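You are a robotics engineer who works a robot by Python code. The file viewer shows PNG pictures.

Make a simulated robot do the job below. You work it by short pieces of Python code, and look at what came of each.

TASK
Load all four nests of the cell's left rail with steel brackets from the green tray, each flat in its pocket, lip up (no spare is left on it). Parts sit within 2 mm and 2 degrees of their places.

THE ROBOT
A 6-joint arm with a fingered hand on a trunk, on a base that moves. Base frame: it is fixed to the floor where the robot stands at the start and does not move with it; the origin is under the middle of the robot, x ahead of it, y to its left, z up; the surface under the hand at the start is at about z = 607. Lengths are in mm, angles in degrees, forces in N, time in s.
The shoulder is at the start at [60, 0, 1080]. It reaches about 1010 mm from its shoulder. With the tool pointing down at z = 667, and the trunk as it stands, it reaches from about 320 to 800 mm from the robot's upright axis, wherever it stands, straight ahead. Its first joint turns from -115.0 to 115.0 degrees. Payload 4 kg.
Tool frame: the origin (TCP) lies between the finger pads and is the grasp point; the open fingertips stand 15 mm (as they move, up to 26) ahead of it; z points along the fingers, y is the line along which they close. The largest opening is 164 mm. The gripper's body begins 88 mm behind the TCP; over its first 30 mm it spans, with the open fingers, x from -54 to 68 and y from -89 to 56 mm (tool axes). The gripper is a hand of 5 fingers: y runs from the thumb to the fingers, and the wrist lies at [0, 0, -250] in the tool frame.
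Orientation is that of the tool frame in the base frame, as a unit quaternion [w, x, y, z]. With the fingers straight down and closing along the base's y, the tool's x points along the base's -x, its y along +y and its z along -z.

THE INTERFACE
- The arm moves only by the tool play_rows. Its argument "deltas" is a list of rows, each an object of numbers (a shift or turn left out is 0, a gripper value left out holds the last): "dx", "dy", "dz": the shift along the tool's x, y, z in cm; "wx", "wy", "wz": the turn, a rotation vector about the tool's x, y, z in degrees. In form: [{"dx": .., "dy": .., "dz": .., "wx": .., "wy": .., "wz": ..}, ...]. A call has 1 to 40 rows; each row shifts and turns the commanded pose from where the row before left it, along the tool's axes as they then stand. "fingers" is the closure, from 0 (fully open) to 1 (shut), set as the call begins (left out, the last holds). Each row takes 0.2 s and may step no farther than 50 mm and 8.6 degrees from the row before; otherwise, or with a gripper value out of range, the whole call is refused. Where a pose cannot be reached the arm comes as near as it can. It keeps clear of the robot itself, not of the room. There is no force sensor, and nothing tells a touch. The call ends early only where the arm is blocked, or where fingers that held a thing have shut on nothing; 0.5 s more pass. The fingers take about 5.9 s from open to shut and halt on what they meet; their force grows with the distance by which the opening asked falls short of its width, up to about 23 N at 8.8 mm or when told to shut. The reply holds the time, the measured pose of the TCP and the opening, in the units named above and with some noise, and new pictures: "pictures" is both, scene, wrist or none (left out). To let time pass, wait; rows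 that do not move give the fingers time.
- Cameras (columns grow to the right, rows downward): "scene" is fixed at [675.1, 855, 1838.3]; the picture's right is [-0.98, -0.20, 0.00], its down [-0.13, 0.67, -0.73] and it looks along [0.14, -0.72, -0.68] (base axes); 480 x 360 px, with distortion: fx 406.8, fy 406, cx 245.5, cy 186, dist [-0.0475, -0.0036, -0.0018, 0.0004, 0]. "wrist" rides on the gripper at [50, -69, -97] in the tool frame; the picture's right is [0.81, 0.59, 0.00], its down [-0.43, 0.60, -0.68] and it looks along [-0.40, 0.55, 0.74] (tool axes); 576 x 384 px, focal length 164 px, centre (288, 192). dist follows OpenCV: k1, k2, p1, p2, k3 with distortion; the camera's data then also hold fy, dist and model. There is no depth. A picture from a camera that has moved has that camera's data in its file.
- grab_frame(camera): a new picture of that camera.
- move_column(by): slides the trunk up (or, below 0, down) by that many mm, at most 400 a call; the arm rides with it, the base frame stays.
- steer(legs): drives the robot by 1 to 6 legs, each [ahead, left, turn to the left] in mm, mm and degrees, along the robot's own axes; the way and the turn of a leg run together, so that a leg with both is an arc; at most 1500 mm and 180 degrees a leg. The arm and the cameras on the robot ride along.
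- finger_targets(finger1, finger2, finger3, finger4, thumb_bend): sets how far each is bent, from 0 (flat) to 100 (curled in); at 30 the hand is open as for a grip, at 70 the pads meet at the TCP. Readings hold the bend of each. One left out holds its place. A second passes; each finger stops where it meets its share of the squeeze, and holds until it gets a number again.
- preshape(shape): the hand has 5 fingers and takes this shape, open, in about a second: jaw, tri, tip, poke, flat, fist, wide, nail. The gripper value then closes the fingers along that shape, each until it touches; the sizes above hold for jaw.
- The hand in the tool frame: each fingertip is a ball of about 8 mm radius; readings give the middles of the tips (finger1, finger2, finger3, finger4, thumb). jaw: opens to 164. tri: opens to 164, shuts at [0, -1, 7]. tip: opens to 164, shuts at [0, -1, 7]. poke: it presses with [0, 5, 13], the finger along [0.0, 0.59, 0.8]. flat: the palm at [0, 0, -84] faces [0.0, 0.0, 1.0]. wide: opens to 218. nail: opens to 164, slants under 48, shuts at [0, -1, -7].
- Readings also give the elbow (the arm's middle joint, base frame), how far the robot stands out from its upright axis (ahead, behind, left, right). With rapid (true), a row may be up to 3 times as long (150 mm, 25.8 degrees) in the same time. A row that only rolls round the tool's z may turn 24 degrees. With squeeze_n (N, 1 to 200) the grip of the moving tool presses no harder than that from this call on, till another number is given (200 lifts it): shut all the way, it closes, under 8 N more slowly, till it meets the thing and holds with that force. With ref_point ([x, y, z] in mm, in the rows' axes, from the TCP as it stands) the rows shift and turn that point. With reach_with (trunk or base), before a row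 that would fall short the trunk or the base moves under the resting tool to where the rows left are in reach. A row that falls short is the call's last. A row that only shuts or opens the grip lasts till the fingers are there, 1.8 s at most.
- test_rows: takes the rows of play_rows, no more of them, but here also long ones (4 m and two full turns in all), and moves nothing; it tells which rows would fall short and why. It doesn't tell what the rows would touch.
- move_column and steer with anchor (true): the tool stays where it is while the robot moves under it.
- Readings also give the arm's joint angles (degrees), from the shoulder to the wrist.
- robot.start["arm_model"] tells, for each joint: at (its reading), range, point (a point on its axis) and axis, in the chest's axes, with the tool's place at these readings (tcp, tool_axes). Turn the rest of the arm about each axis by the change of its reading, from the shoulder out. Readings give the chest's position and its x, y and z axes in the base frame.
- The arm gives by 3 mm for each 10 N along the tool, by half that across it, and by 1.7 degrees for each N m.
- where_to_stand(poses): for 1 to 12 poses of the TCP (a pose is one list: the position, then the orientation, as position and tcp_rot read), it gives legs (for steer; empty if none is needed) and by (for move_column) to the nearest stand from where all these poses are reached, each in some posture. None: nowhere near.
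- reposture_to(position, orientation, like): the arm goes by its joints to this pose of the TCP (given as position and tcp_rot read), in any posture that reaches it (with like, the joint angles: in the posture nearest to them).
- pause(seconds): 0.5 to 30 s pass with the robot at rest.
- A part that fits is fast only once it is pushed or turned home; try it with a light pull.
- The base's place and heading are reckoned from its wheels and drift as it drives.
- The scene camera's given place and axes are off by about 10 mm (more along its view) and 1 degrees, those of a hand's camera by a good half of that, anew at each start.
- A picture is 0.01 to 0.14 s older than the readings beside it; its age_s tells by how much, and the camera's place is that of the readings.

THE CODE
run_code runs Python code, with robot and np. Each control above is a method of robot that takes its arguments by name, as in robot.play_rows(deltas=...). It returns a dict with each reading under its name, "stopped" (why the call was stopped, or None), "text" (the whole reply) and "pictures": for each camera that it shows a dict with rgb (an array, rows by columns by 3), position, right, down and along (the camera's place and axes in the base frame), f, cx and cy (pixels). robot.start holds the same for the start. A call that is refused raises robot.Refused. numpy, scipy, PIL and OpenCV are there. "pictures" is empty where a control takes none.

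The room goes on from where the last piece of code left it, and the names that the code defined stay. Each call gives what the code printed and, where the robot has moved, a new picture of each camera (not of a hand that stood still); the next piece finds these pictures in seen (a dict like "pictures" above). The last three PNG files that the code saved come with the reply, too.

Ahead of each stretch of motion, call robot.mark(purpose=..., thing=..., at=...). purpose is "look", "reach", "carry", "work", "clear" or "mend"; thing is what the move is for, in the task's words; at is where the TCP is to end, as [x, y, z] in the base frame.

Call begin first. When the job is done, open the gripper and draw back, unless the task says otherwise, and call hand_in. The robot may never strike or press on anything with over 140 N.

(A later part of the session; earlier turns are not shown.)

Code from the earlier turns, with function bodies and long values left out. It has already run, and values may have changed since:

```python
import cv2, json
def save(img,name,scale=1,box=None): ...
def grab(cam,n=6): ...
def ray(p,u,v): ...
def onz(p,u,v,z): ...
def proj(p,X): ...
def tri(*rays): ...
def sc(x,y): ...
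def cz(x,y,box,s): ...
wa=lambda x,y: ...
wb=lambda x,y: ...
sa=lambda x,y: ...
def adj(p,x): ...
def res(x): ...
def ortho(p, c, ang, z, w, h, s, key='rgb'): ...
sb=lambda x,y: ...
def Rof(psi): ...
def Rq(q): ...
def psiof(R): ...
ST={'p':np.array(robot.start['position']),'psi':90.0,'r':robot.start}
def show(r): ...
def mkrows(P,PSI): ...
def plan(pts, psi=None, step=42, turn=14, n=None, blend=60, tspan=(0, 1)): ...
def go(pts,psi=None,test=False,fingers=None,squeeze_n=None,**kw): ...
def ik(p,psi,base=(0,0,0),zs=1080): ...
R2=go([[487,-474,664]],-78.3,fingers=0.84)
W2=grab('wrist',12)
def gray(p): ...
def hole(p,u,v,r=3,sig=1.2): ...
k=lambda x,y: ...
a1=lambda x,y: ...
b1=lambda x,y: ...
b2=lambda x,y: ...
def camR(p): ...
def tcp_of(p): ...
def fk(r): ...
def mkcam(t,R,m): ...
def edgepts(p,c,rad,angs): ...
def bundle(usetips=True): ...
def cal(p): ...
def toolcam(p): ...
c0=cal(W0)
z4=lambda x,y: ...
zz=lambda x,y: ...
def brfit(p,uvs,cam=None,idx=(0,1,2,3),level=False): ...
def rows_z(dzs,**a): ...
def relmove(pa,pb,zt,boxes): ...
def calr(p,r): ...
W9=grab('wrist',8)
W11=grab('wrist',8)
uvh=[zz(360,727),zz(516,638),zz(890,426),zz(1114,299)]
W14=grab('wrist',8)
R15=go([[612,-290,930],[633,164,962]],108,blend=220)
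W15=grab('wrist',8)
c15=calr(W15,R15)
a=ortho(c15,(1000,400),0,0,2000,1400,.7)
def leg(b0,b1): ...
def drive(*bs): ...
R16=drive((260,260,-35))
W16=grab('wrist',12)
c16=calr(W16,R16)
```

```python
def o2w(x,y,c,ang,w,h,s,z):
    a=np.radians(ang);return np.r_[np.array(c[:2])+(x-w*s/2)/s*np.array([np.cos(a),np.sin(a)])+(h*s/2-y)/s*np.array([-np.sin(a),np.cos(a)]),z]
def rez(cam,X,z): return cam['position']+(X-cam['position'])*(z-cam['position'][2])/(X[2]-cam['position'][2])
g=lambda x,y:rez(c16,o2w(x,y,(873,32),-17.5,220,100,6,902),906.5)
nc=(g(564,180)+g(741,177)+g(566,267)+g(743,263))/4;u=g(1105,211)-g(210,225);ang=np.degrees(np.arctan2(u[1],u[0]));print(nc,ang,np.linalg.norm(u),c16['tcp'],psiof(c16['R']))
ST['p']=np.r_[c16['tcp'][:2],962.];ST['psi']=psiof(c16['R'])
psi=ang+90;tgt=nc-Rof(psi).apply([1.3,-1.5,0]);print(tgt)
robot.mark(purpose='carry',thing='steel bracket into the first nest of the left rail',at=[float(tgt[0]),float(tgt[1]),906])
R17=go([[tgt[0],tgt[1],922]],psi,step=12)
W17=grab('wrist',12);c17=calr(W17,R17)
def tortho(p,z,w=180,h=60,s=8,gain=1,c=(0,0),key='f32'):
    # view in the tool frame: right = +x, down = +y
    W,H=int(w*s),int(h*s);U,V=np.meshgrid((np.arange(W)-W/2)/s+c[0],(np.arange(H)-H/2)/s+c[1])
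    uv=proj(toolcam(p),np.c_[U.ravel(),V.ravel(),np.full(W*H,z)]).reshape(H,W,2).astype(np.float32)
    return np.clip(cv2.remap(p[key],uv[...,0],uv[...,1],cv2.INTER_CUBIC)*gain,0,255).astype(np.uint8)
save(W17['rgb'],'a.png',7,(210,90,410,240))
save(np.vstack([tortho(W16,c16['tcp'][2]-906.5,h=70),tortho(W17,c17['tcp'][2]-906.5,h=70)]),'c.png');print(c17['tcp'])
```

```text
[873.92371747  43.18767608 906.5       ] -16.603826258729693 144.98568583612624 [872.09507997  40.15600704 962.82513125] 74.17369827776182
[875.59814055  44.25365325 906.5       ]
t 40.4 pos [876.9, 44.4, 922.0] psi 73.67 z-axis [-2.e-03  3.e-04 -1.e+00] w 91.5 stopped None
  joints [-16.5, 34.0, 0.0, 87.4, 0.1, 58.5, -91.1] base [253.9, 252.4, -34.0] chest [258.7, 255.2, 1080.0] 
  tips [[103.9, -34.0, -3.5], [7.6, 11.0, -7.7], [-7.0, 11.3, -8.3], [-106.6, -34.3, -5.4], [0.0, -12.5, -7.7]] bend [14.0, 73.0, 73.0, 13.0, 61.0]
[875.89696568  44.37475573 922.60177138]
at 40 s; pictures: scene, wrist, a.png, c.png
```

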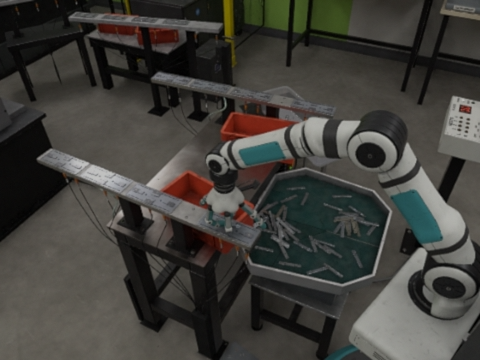

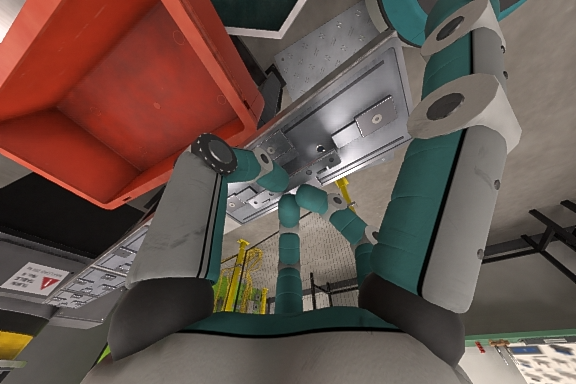

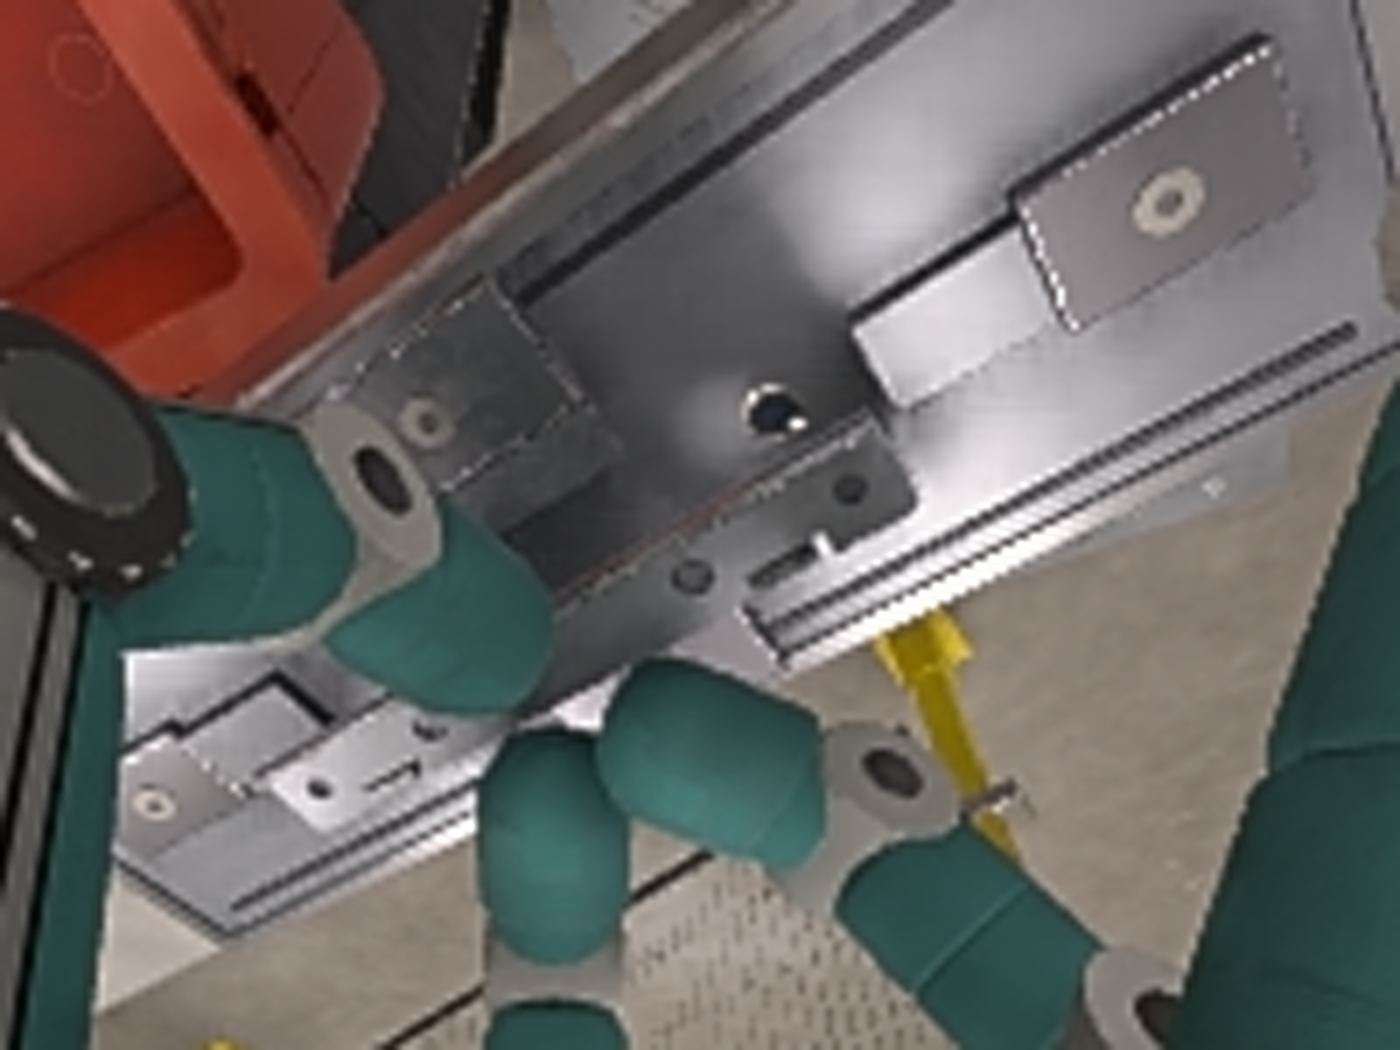

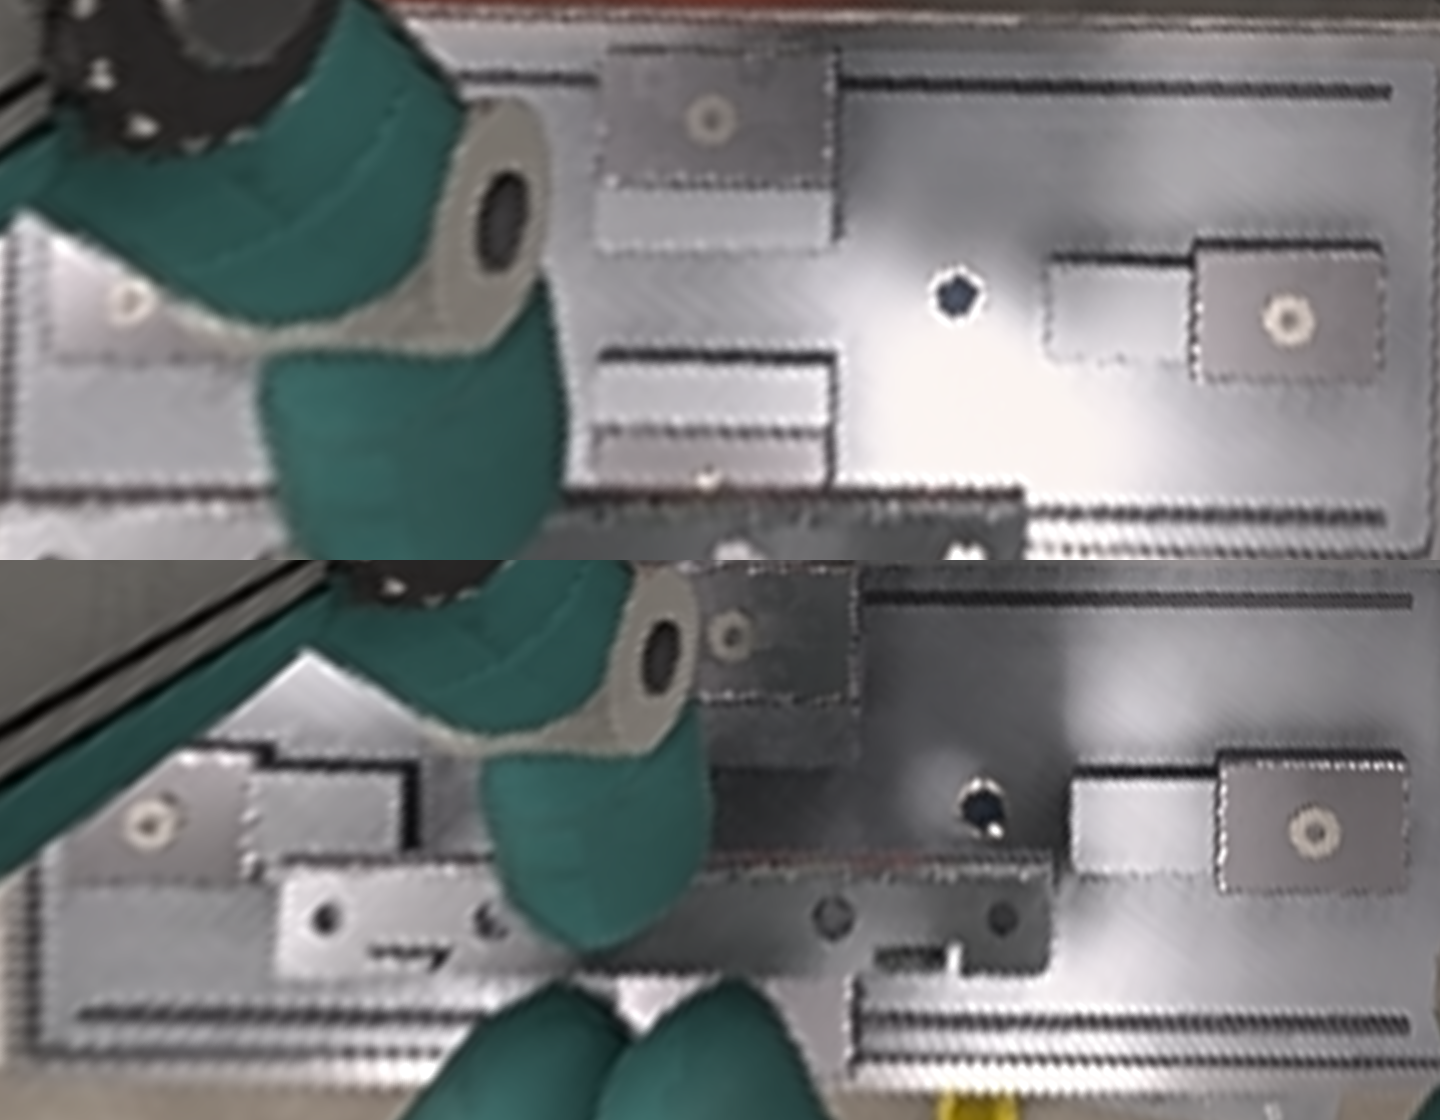

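```python
c2=calr(W2,R2)
def grid(im,s,step=5):
    im=im.copy();H,W=im.shape[:2]
    for y in np.arange(-50,51,1):
        v=int(round(H/2+y*s));cv2.line(im,(0,v),(14 if y%step==0 else 6,v),(255,255,0),1);cv2.line(im,(W-1,v),(W-(15 if y%step==0 else 7),v),(255,255,0),1)
    for x in np.arange(-100,101,1):
        u=int(round(W/2+x*s));cv2.line(im,(u,0),(u,12 if x%step==0 else 5),(255,255,0) if x else (255,0,0),1)
    return im
ims=[ortho(c2,(525,-396),180-17.4,610.7,100,24,15),tortho(W9,-2.32,100,24,15),tortho(W11,-2.4,100,24,15),tortho(W14,-.86,100,24,15,gain=1.4)]
save(np.vstack([grid(i,15) for i in ims]),'a.png')
```

```text
at 40 s; pictures: a.png
```

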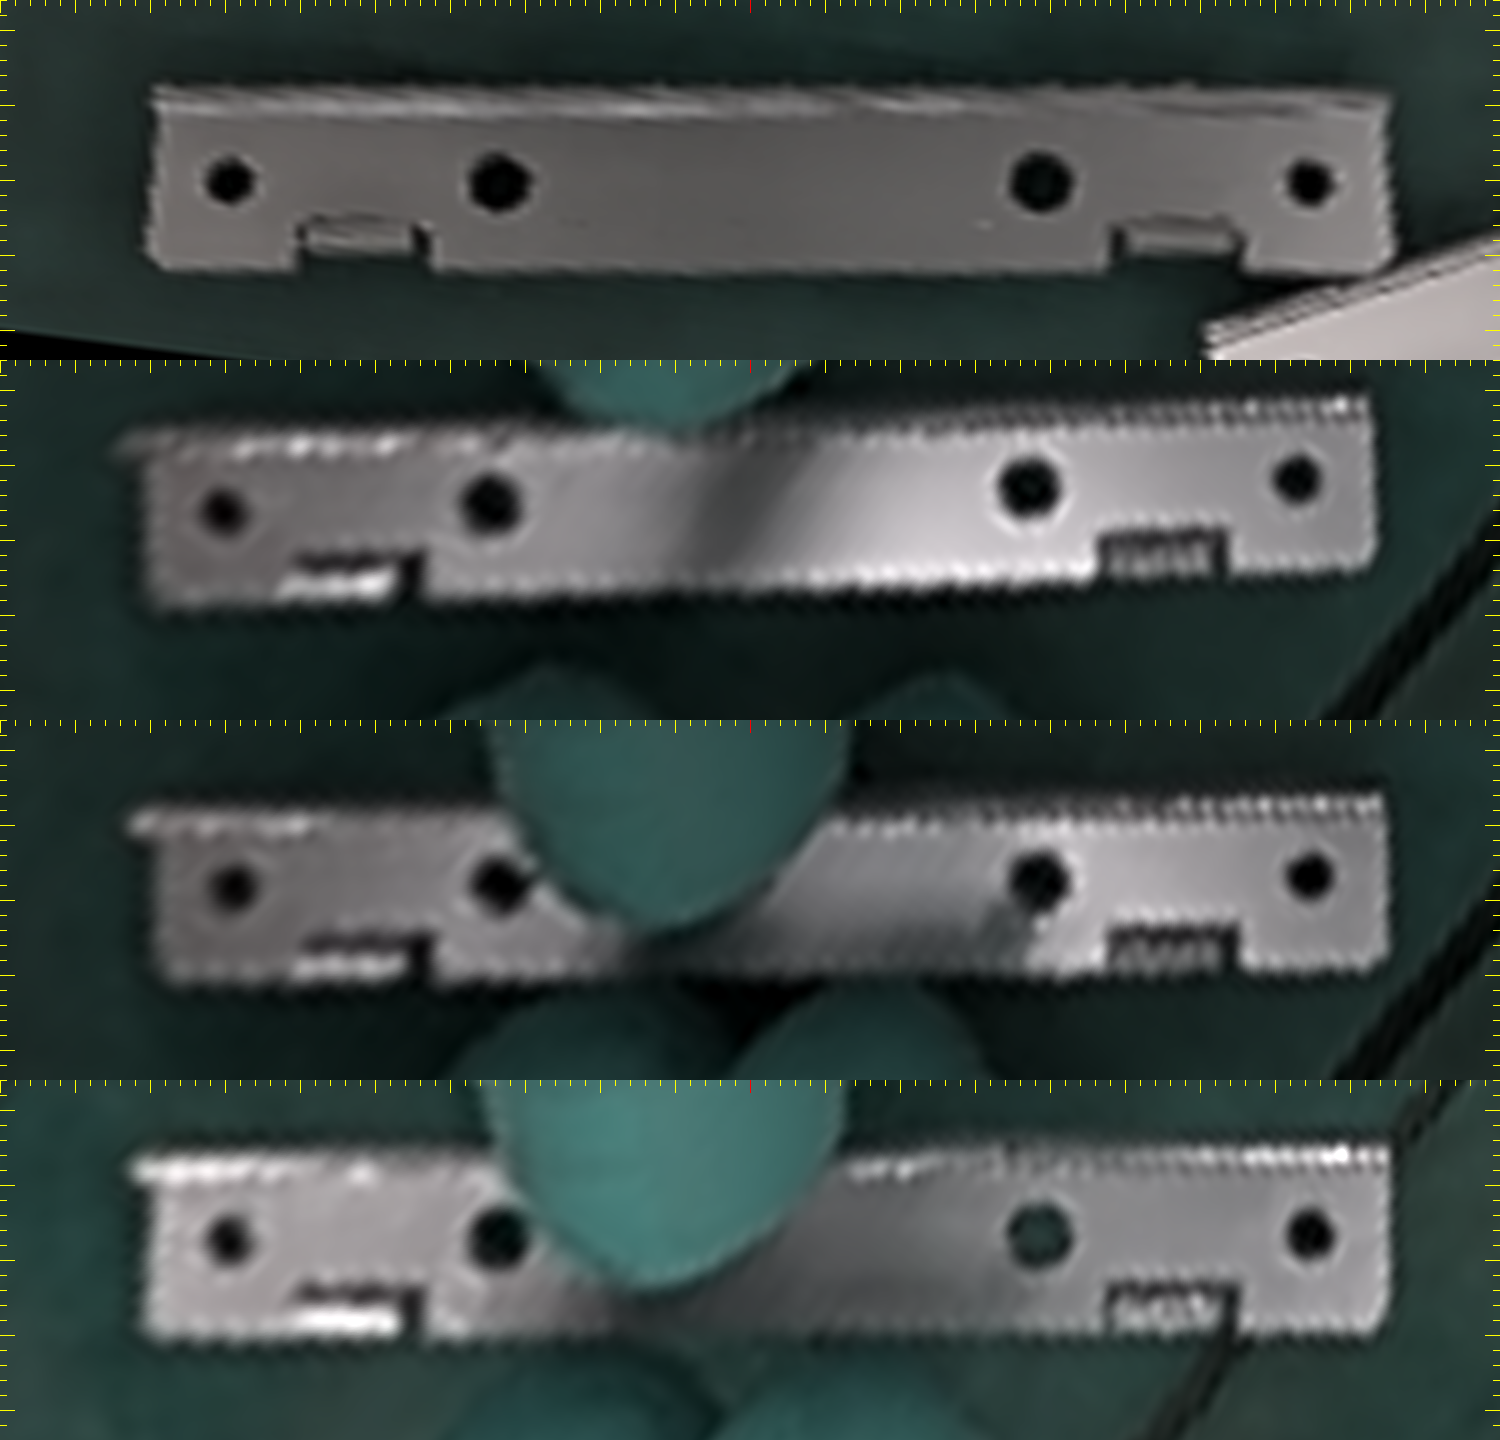

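```python
def tmove(dx,dy,dz,wz=0,n=None,lead=False,**a):
    # small move in tool axes (mm, deg)
    n=n or max(2,int(np.ceil(np.linalg.norm([dx,dy,dz])/4)))
    w=np.minimum(1,np.arange(n,0,-1)/2.5);w/=w.sum()
    wl=w if not lead else np.r_[np.ones((n+1)//2)/((n+1)//2),np.zeros(n//2)]
    r=robot.play_rows(deltas=[dict(dx=dx/10*l,dy=dy/10*l,dz=dz/10*k_,wz=wz*l) for k_,l in zip(w,wl)],**a)
    ST['p']=ST['p']+Rof(ST['psi']).apply([dx,dy,dz]);ST['psi']-=wz;show(r);print('cmd',ST['p'].round(1),'fk',fk(r)[0].round(1))
    if r['stopped']:print(r['text'])
    return r
R18=tmove(1.1,-.8,11.5,.6,n=4,lead=True)
W18=grab('wrist',16)
save(W18['rgb'],'a.png',8,(220,110,400,240))
save(np.vstack([grid(tortho(W18,4.6,170,40,9,gain=1.3),9),grid(tortho(W18,4.6,102,30,15,gain=1.3),15),grid(tortho(W18,-.86,102,30,15,gain=1.3),15)]),'c.png')
```

```text
t 41.4 pos [875.4, 44.0, 911.1] psi 72.98 z-axis [ 3.e-04  2.e-03 -1.e+00] w 91.5 stopped None
  joints [-16.4, 34.6, 0.0, 88.1, 0.2, 57.1, -90.5] base [253.9, 252.4, -34.0] chest [258.7, 255.2, 1080.0] 
  tips [[103.9, -34.0, -3.5], [7.6, 11.0, -7.7], [-7.0, 11.3, -8.3], [-106.6, -34.3, -5.4], [0.0, -12.5, -7.7]] bend [14.0, 73.0, 73.0, 13.0, 61.0]
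cmd [874.3  43.8 910.5] fk [874.6  44.1 912.1]
at 41 s; pictures: scene, wrist, a.png, c.png
```

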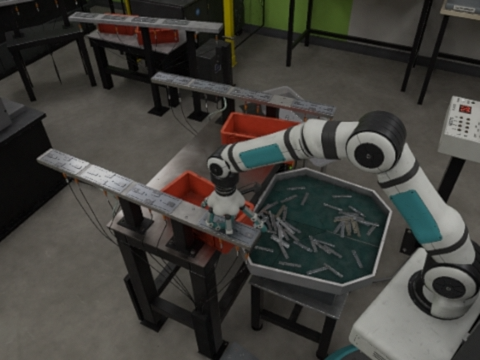

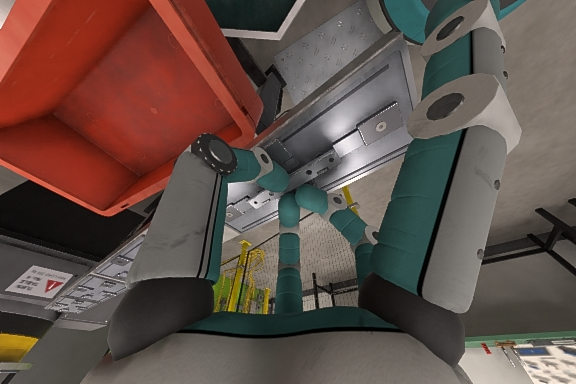

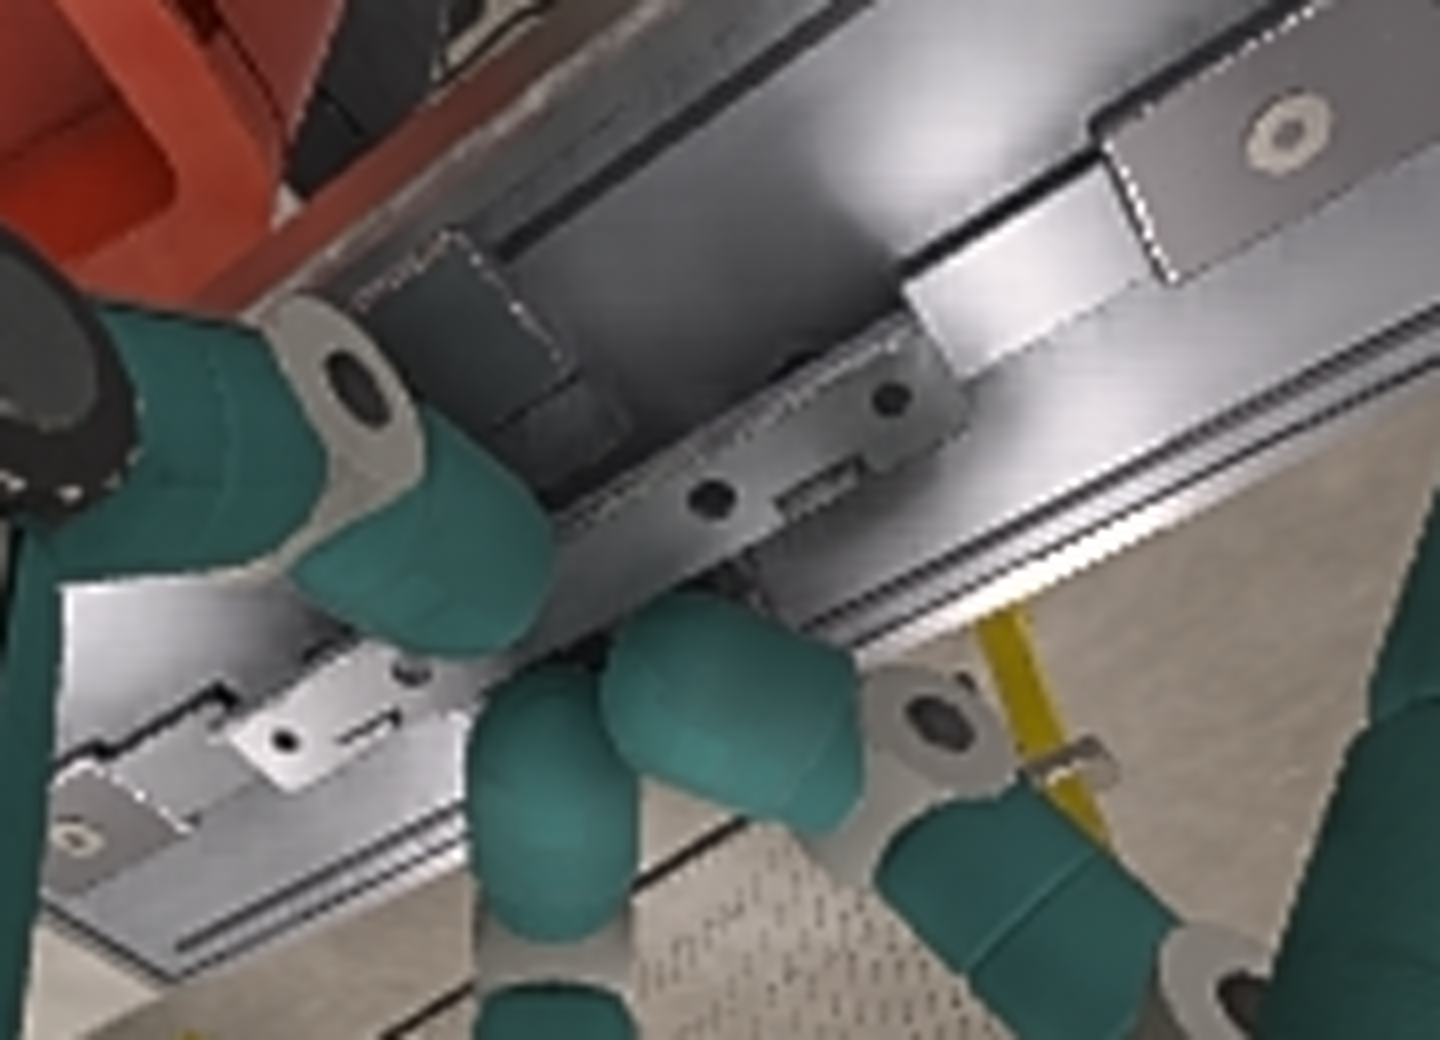

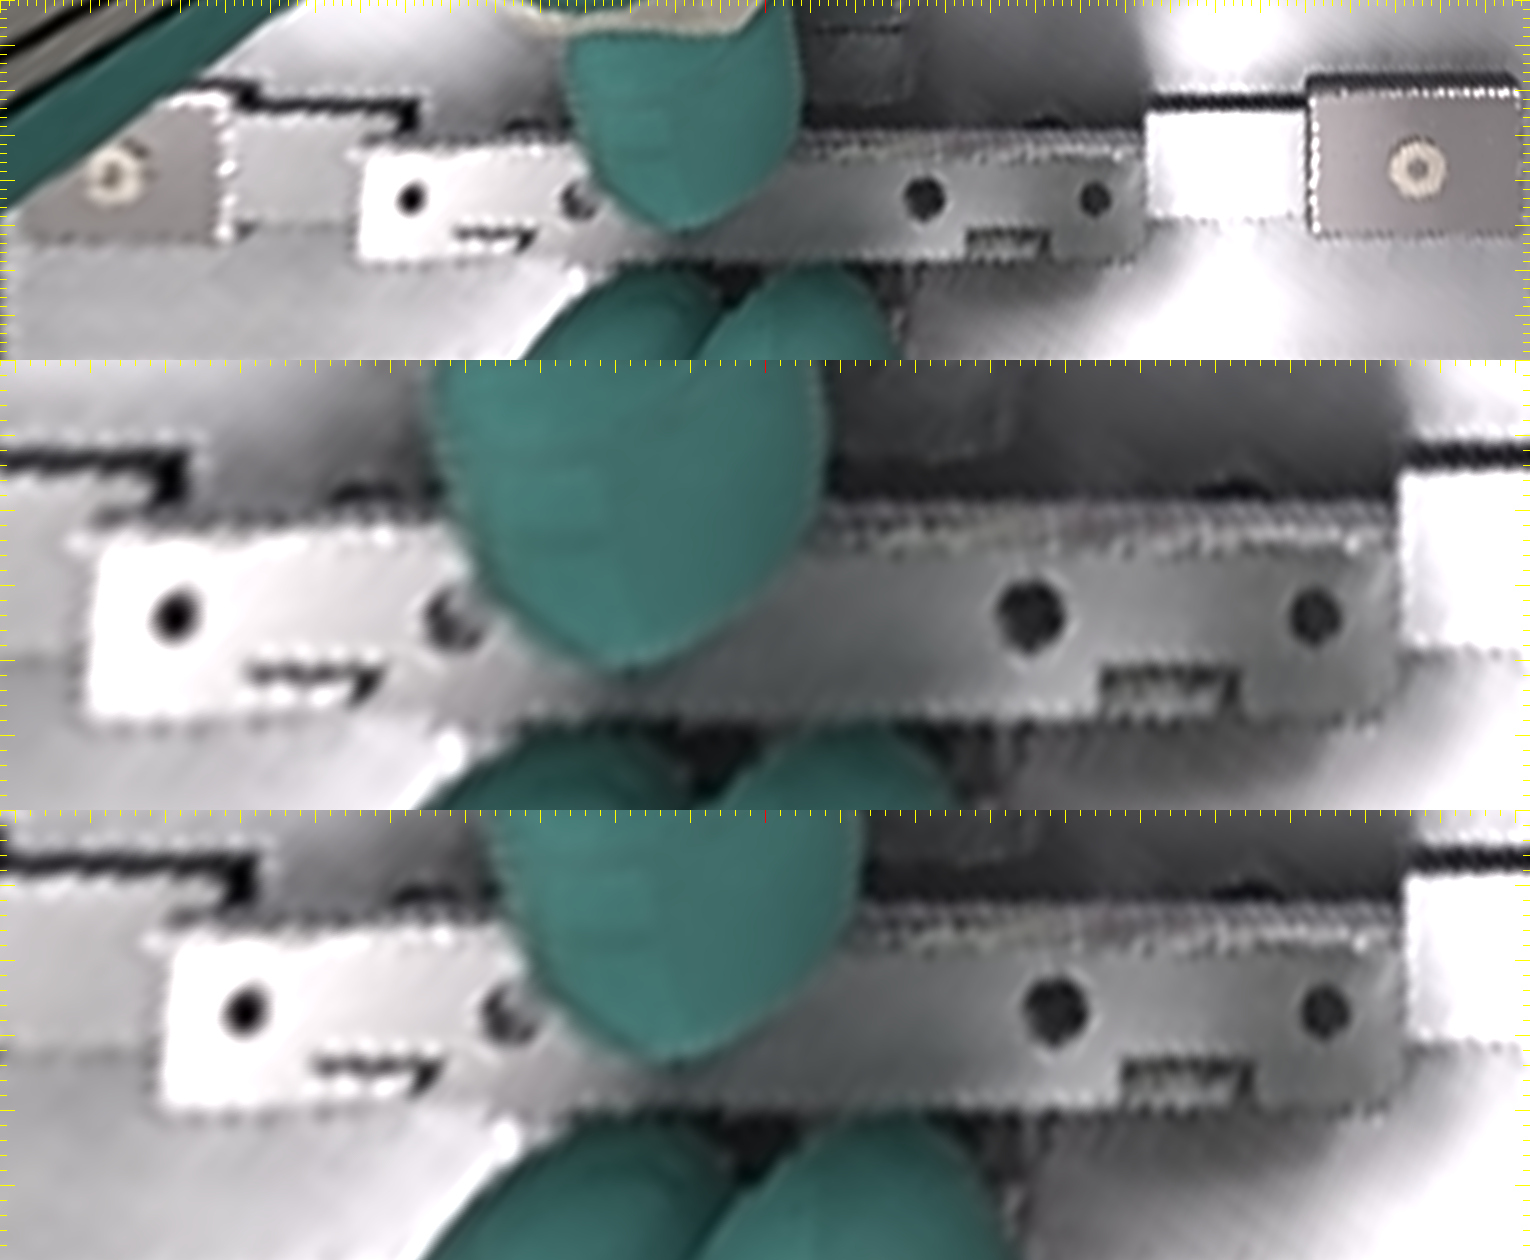

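```python
R19=tmove(-1.0,.55,4.0,-.3,n=3,lead=True)
W19=grab('wrist',16)
def nestview(p,z,name='c.png',gain=1.3):
    save(np.vstack([grid(tortho(p,z,170,40,9,gain=gain),9),grid(tortho(p,z,102,30,15,gain=1.0),15),grid(tortho(p,z,102,30,15,gain=2.2),15)]),name)
    save(p['rgb'],'a.png',8,(220,110,400,240))
nestview(W19,1.0)
```

```text
t 42.2 pos [876.0, 44.3, 907.6] psi 72.98 z-axis [ 3.e-04  2.e-03 -1.e+00] w 91.5 stopped None
  joints [-16.4, 35.0, 0.0, 88.1, 0.2, 56.8, -90.4] base [253.9, 252.4, -34.0] chest [258.7, 255.2, 1080.0] 
  tips [[103.9, -34.0, -3.5], [7.6, 11.0, -7.7], [-7.0, 11.3, -8.3], [-106.6, -34.3, -5.4], [0.0, -12.5, -7.7]] bend [14.0, 73.0, 73.0, 13.0, 61.0]
cmd [875.4  44.  906.5] fk [874.8  44.1 908. ]
at 42 s; pictures: scene, wrist, c.png, a.png
```

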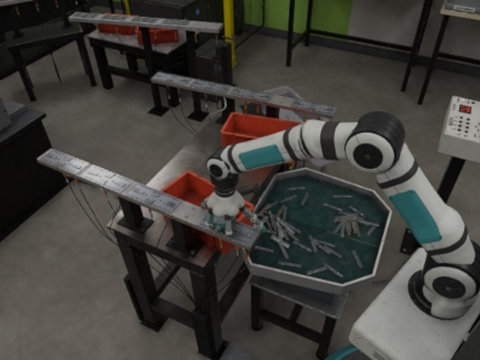

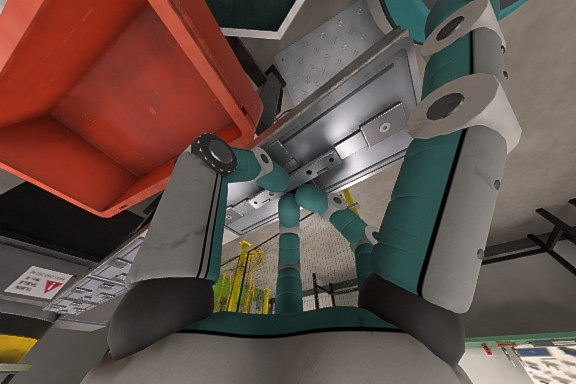

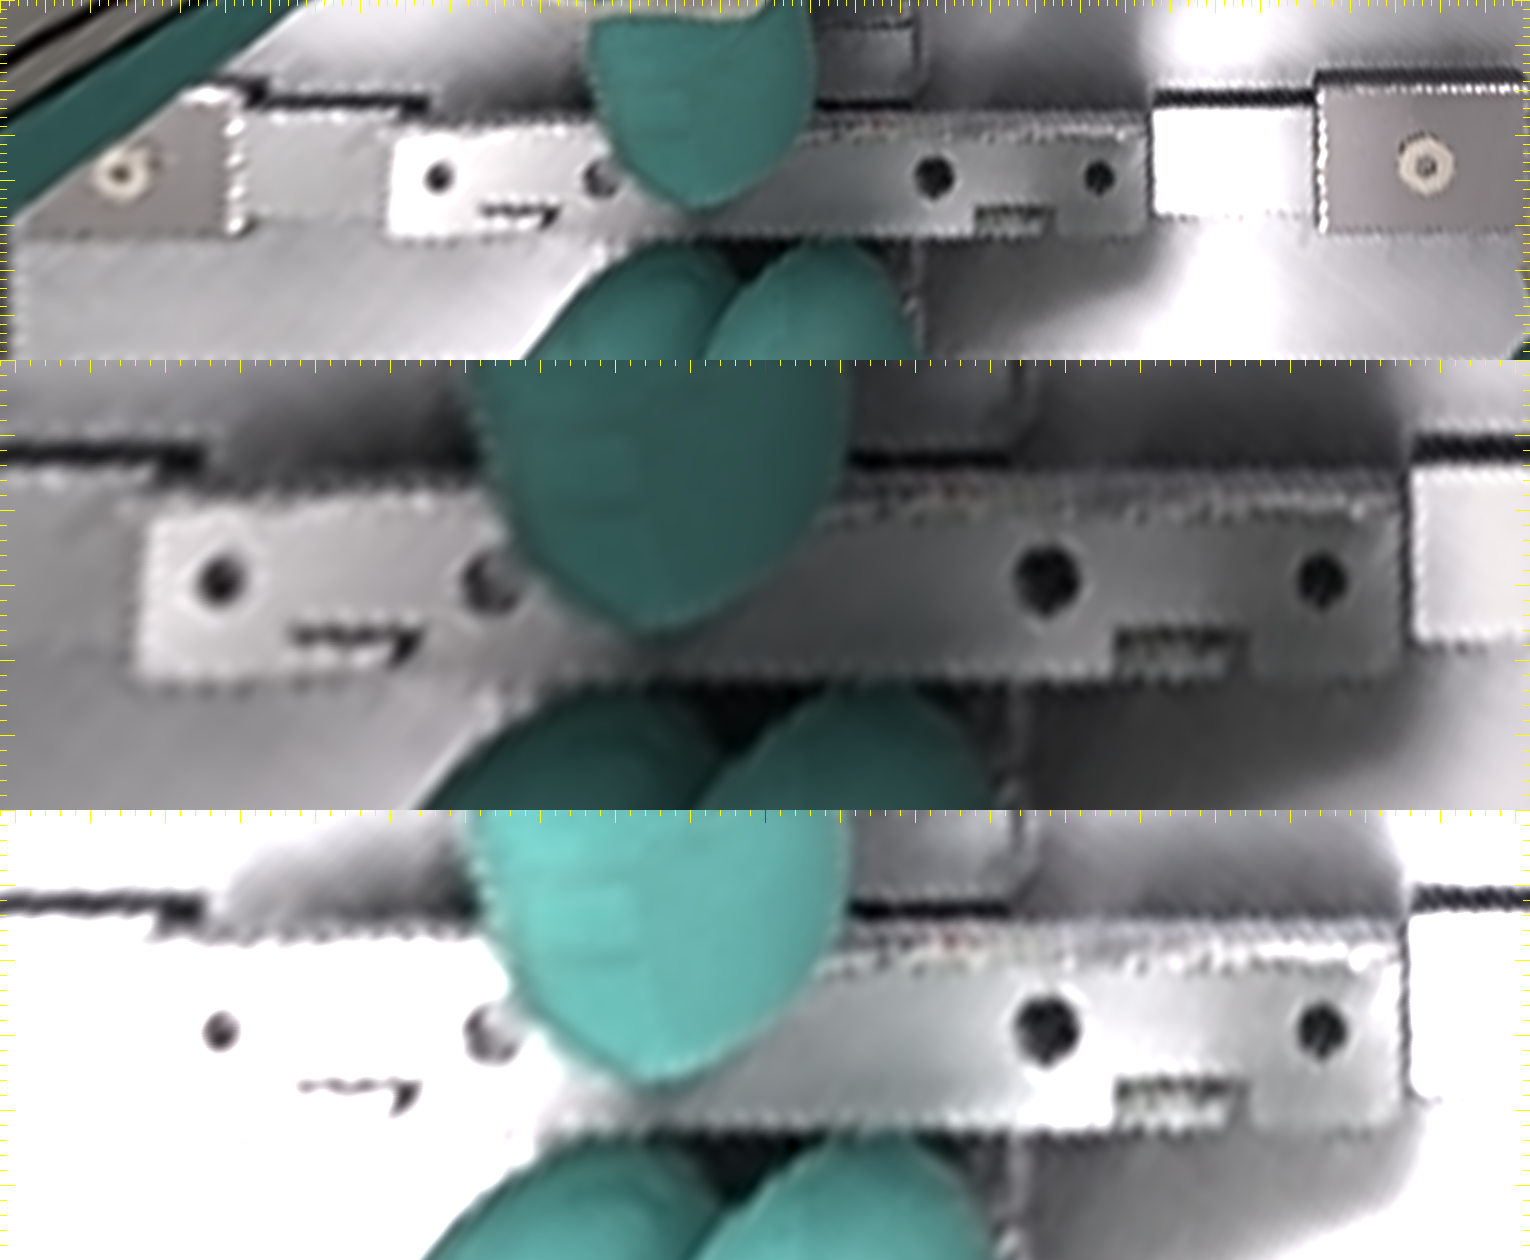

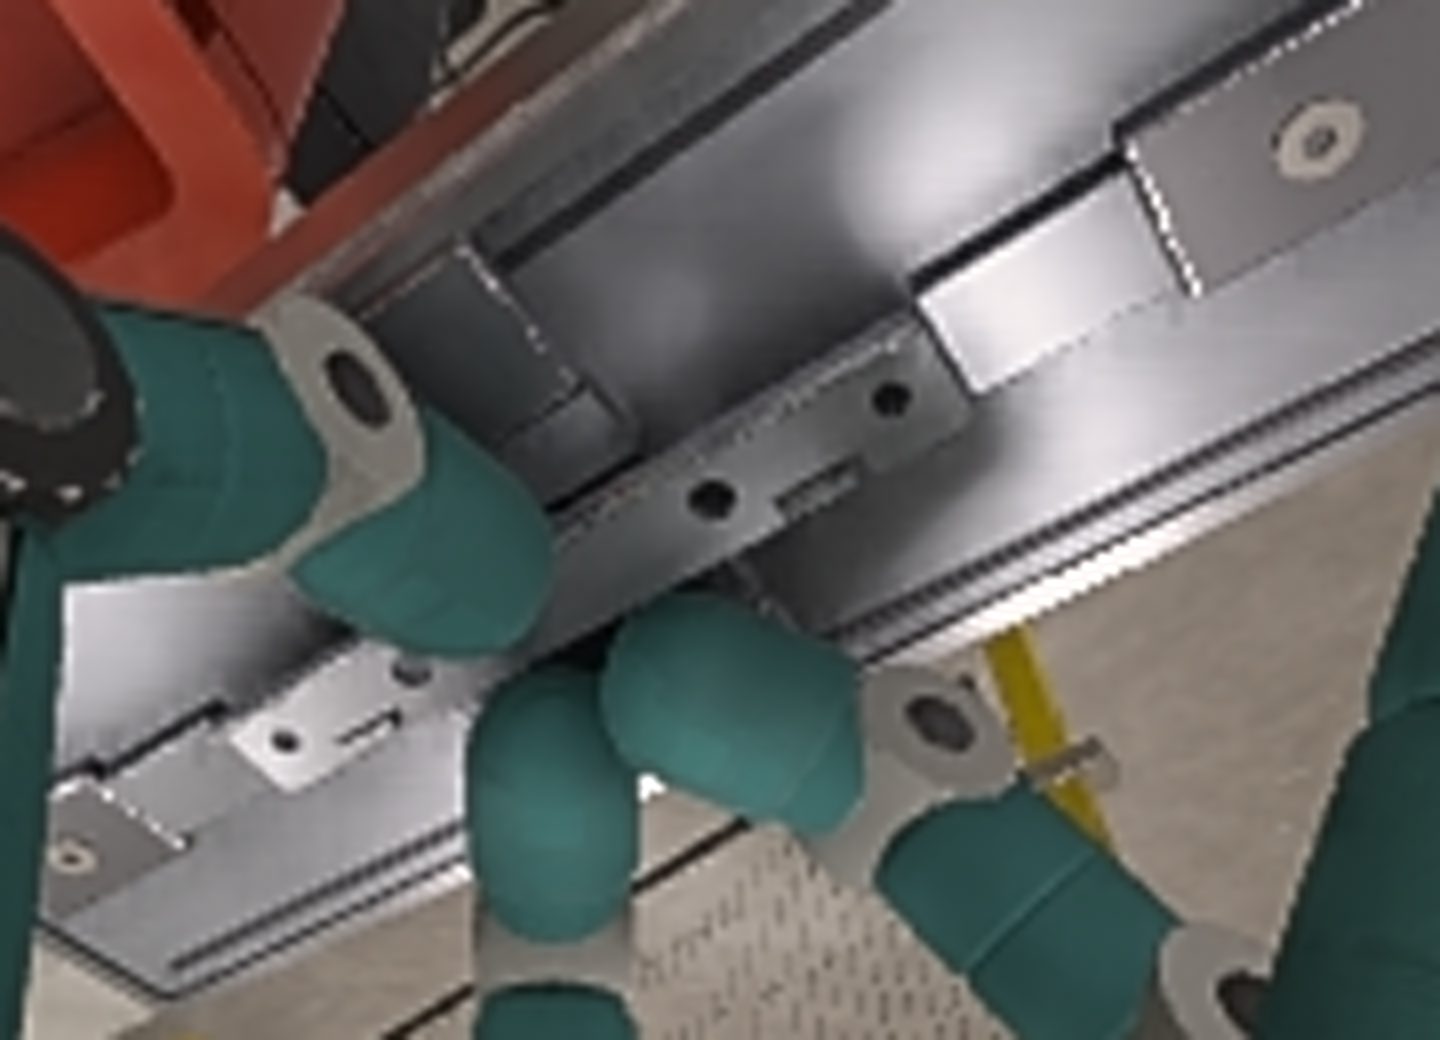

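```python
R20=tmove(-.15,0,2.4,-.2,n=2)
W20=grab('wrist',16)
nb=[(345,95,400,165),(300,70,400,135),(226,205,244,232)]
relmove(W19,W20,2,nb)
nestview(W20,-.5)
```

```text
t 42.8 pos [876.2, 43.6, 905.4] psi 73.45 z-axis [-3.e-04 -2.e-03 -1.e+00] w 91.5 stopped None
  joints [-16.4, 35.3, 0.0, 87.9, 0.1, 56.7, -90.9] base [253.9, 252.4, -34.0] chest [258.4, 255.3, 1080.1] 
  tips [[103.9, -34.0, -3.5], [7.6, 11.0, -7.7], [-7.0, 11.3, -8.3], [-106.6, -34.3, -5.4], [0.0, -12.5, -7.7]] bend [14.0, 73.0, 73.0, 13.0, 61.0]
cmd [875.6  44.  904.1] fk [875.4  43.5 906.4]
tool moved [ 0.17  0.24  2.34  0.21 -0.49 -0.16] 78 0.58
at 43 s; pictures: scene, wrist, c.png, a.png
```

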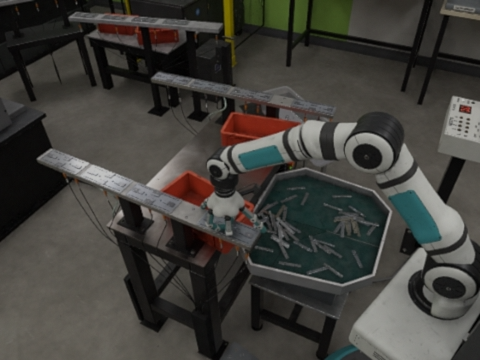

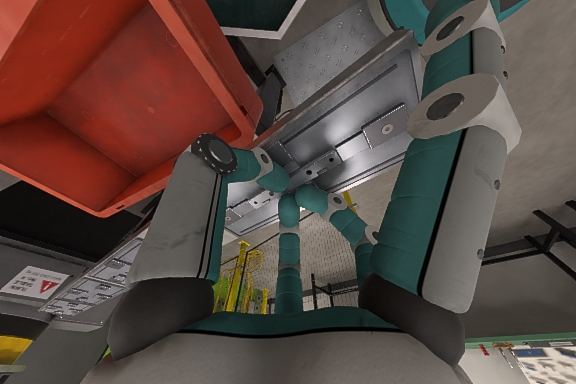

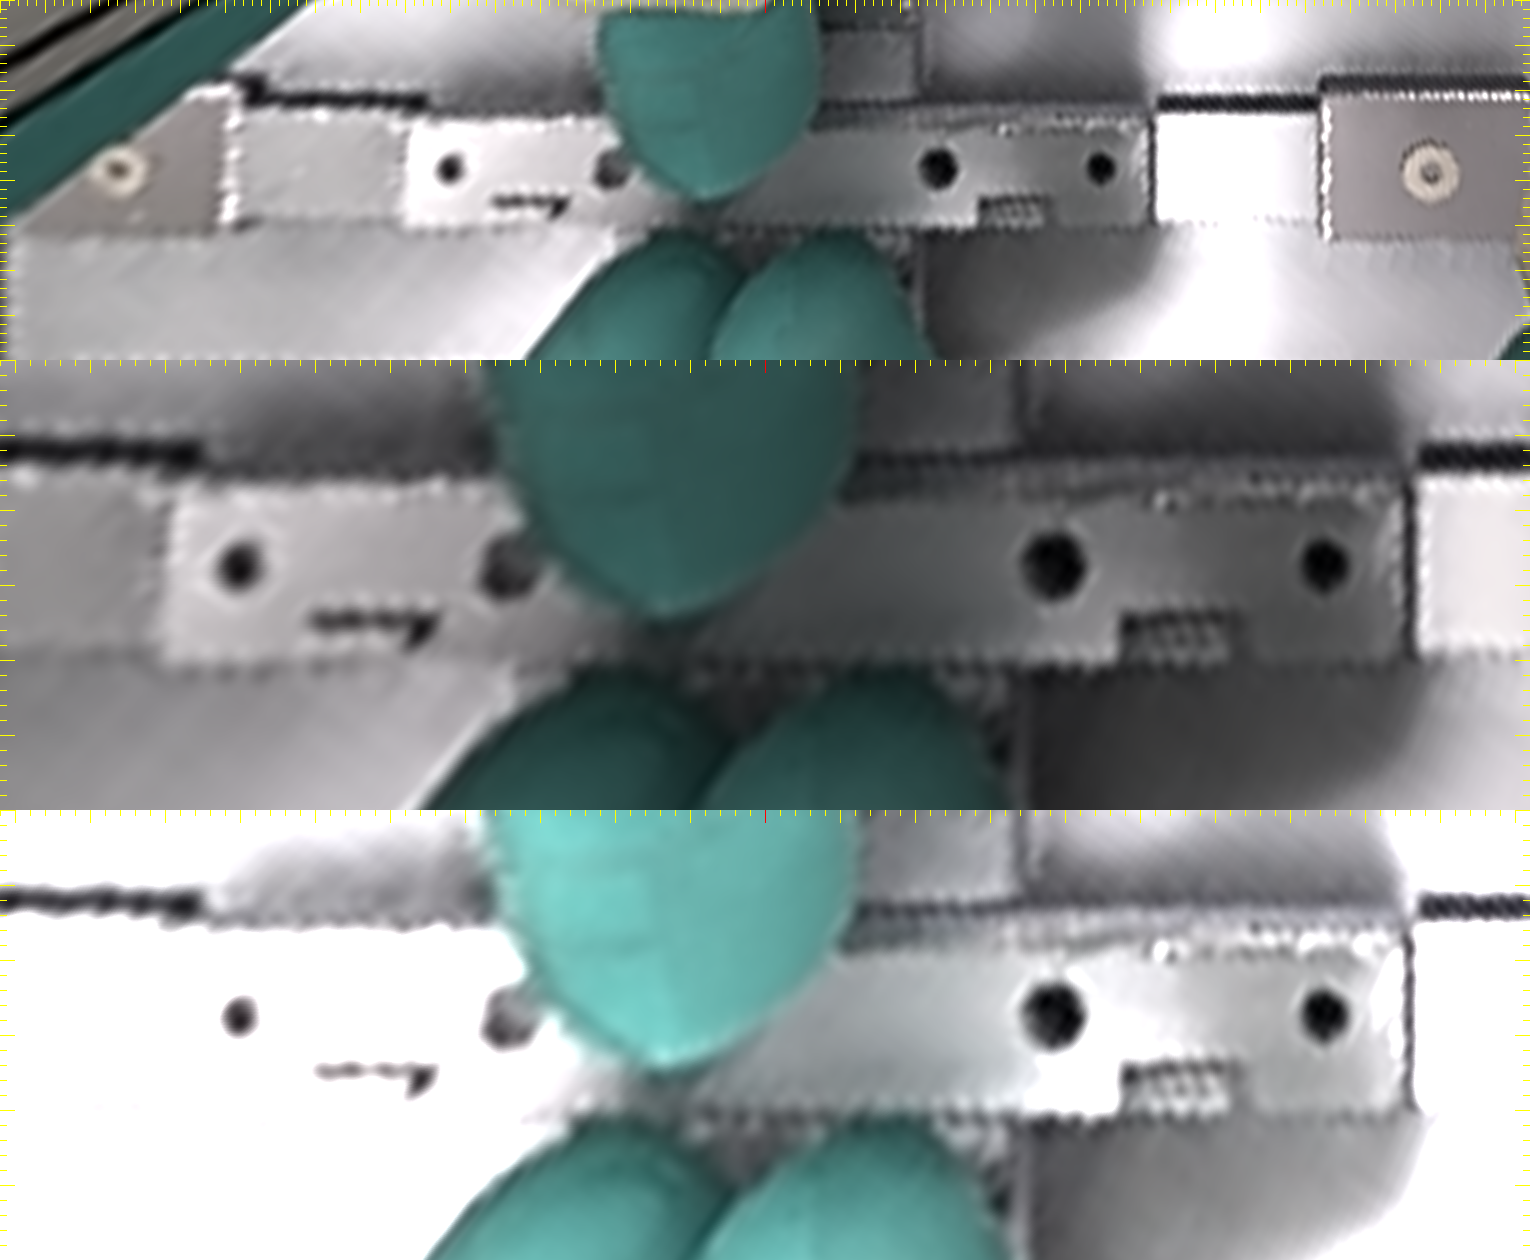

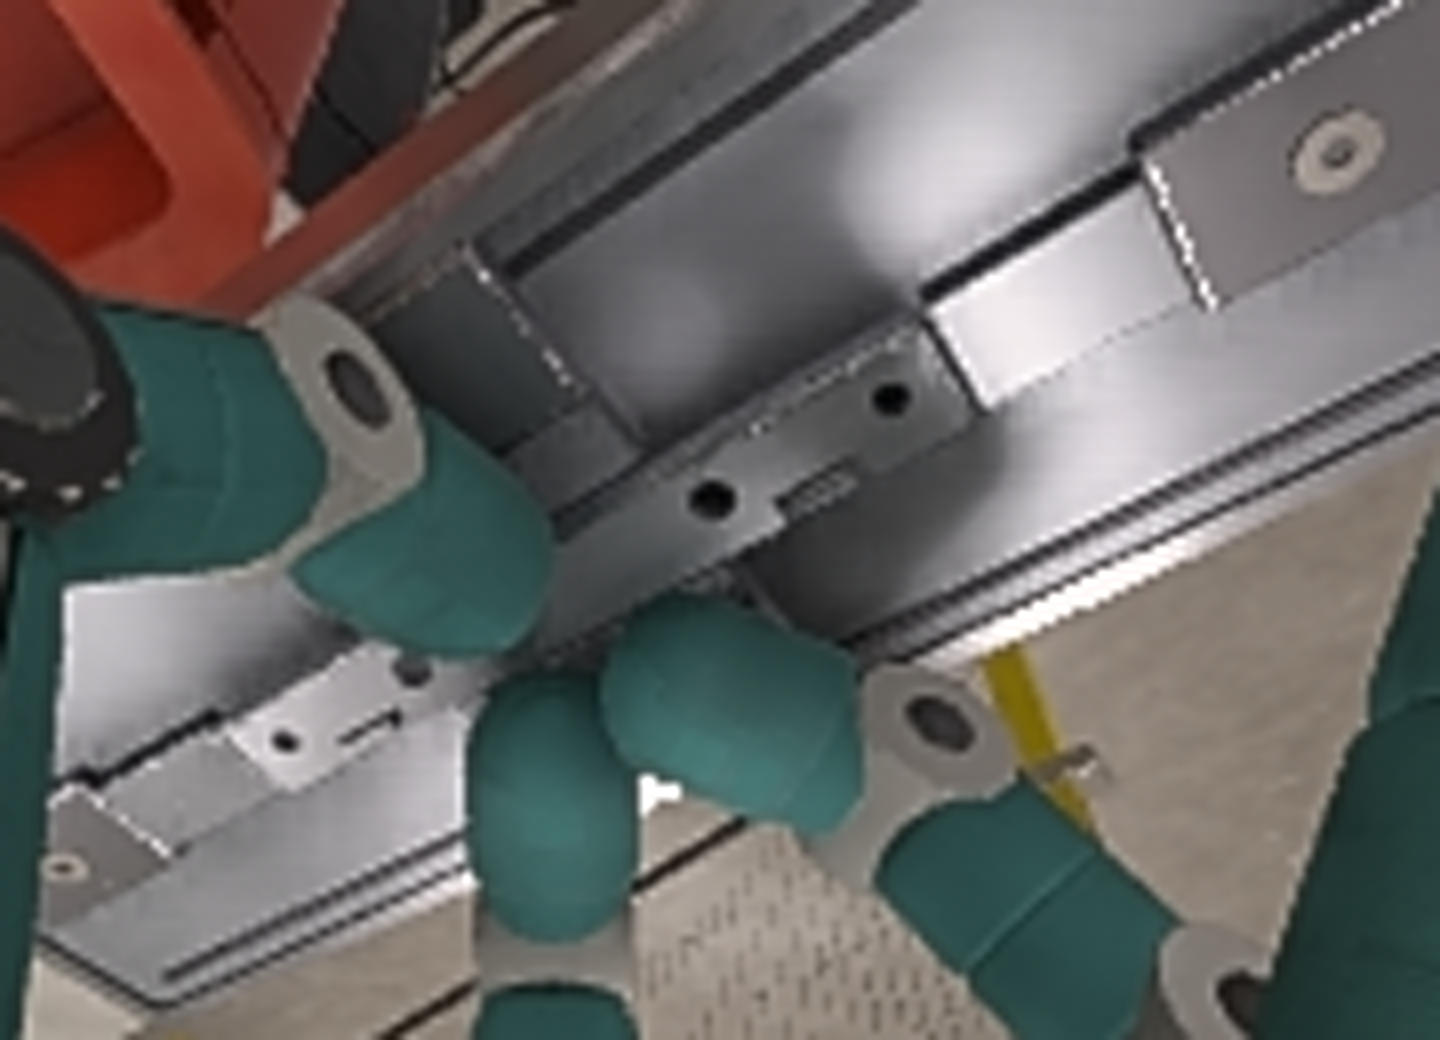

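```python
robot.mark(purpose='clear',thing='steel bracket in the first nest',at=[875,44,945])
R21=rows_z([0,0,0],fingers=0.85)
print(R21['shape'])
W21=grab('wrist',16)
nestview(W21,-.5)
```

```text
t 44.7 pos [875.8, 44.3, 903.7] psi 73.45 z-axis [-2.e-03  3.e-04 -1.e+00] w 23.6 stopped None
  joints [-16.4, 35.4, 0.0, 87.9, 0.1, 56.6, -90.9] base [253.9, 252.4, -34.0] chest [258.7, 255.2, 1080.0] 
  tips [[105.2, -33.7, -4.0], [10.4, 14.4, -10.6], [-9.0, 13.2, -9.7], [-108.4, -34.2, -5.8], [0.0, -15.9, -11.0]] bend [13.0, 72.0, 73.0, 11.0, 59.0]
nail
at 45 s; pictures: scene, wrist, c.png, a.png
```

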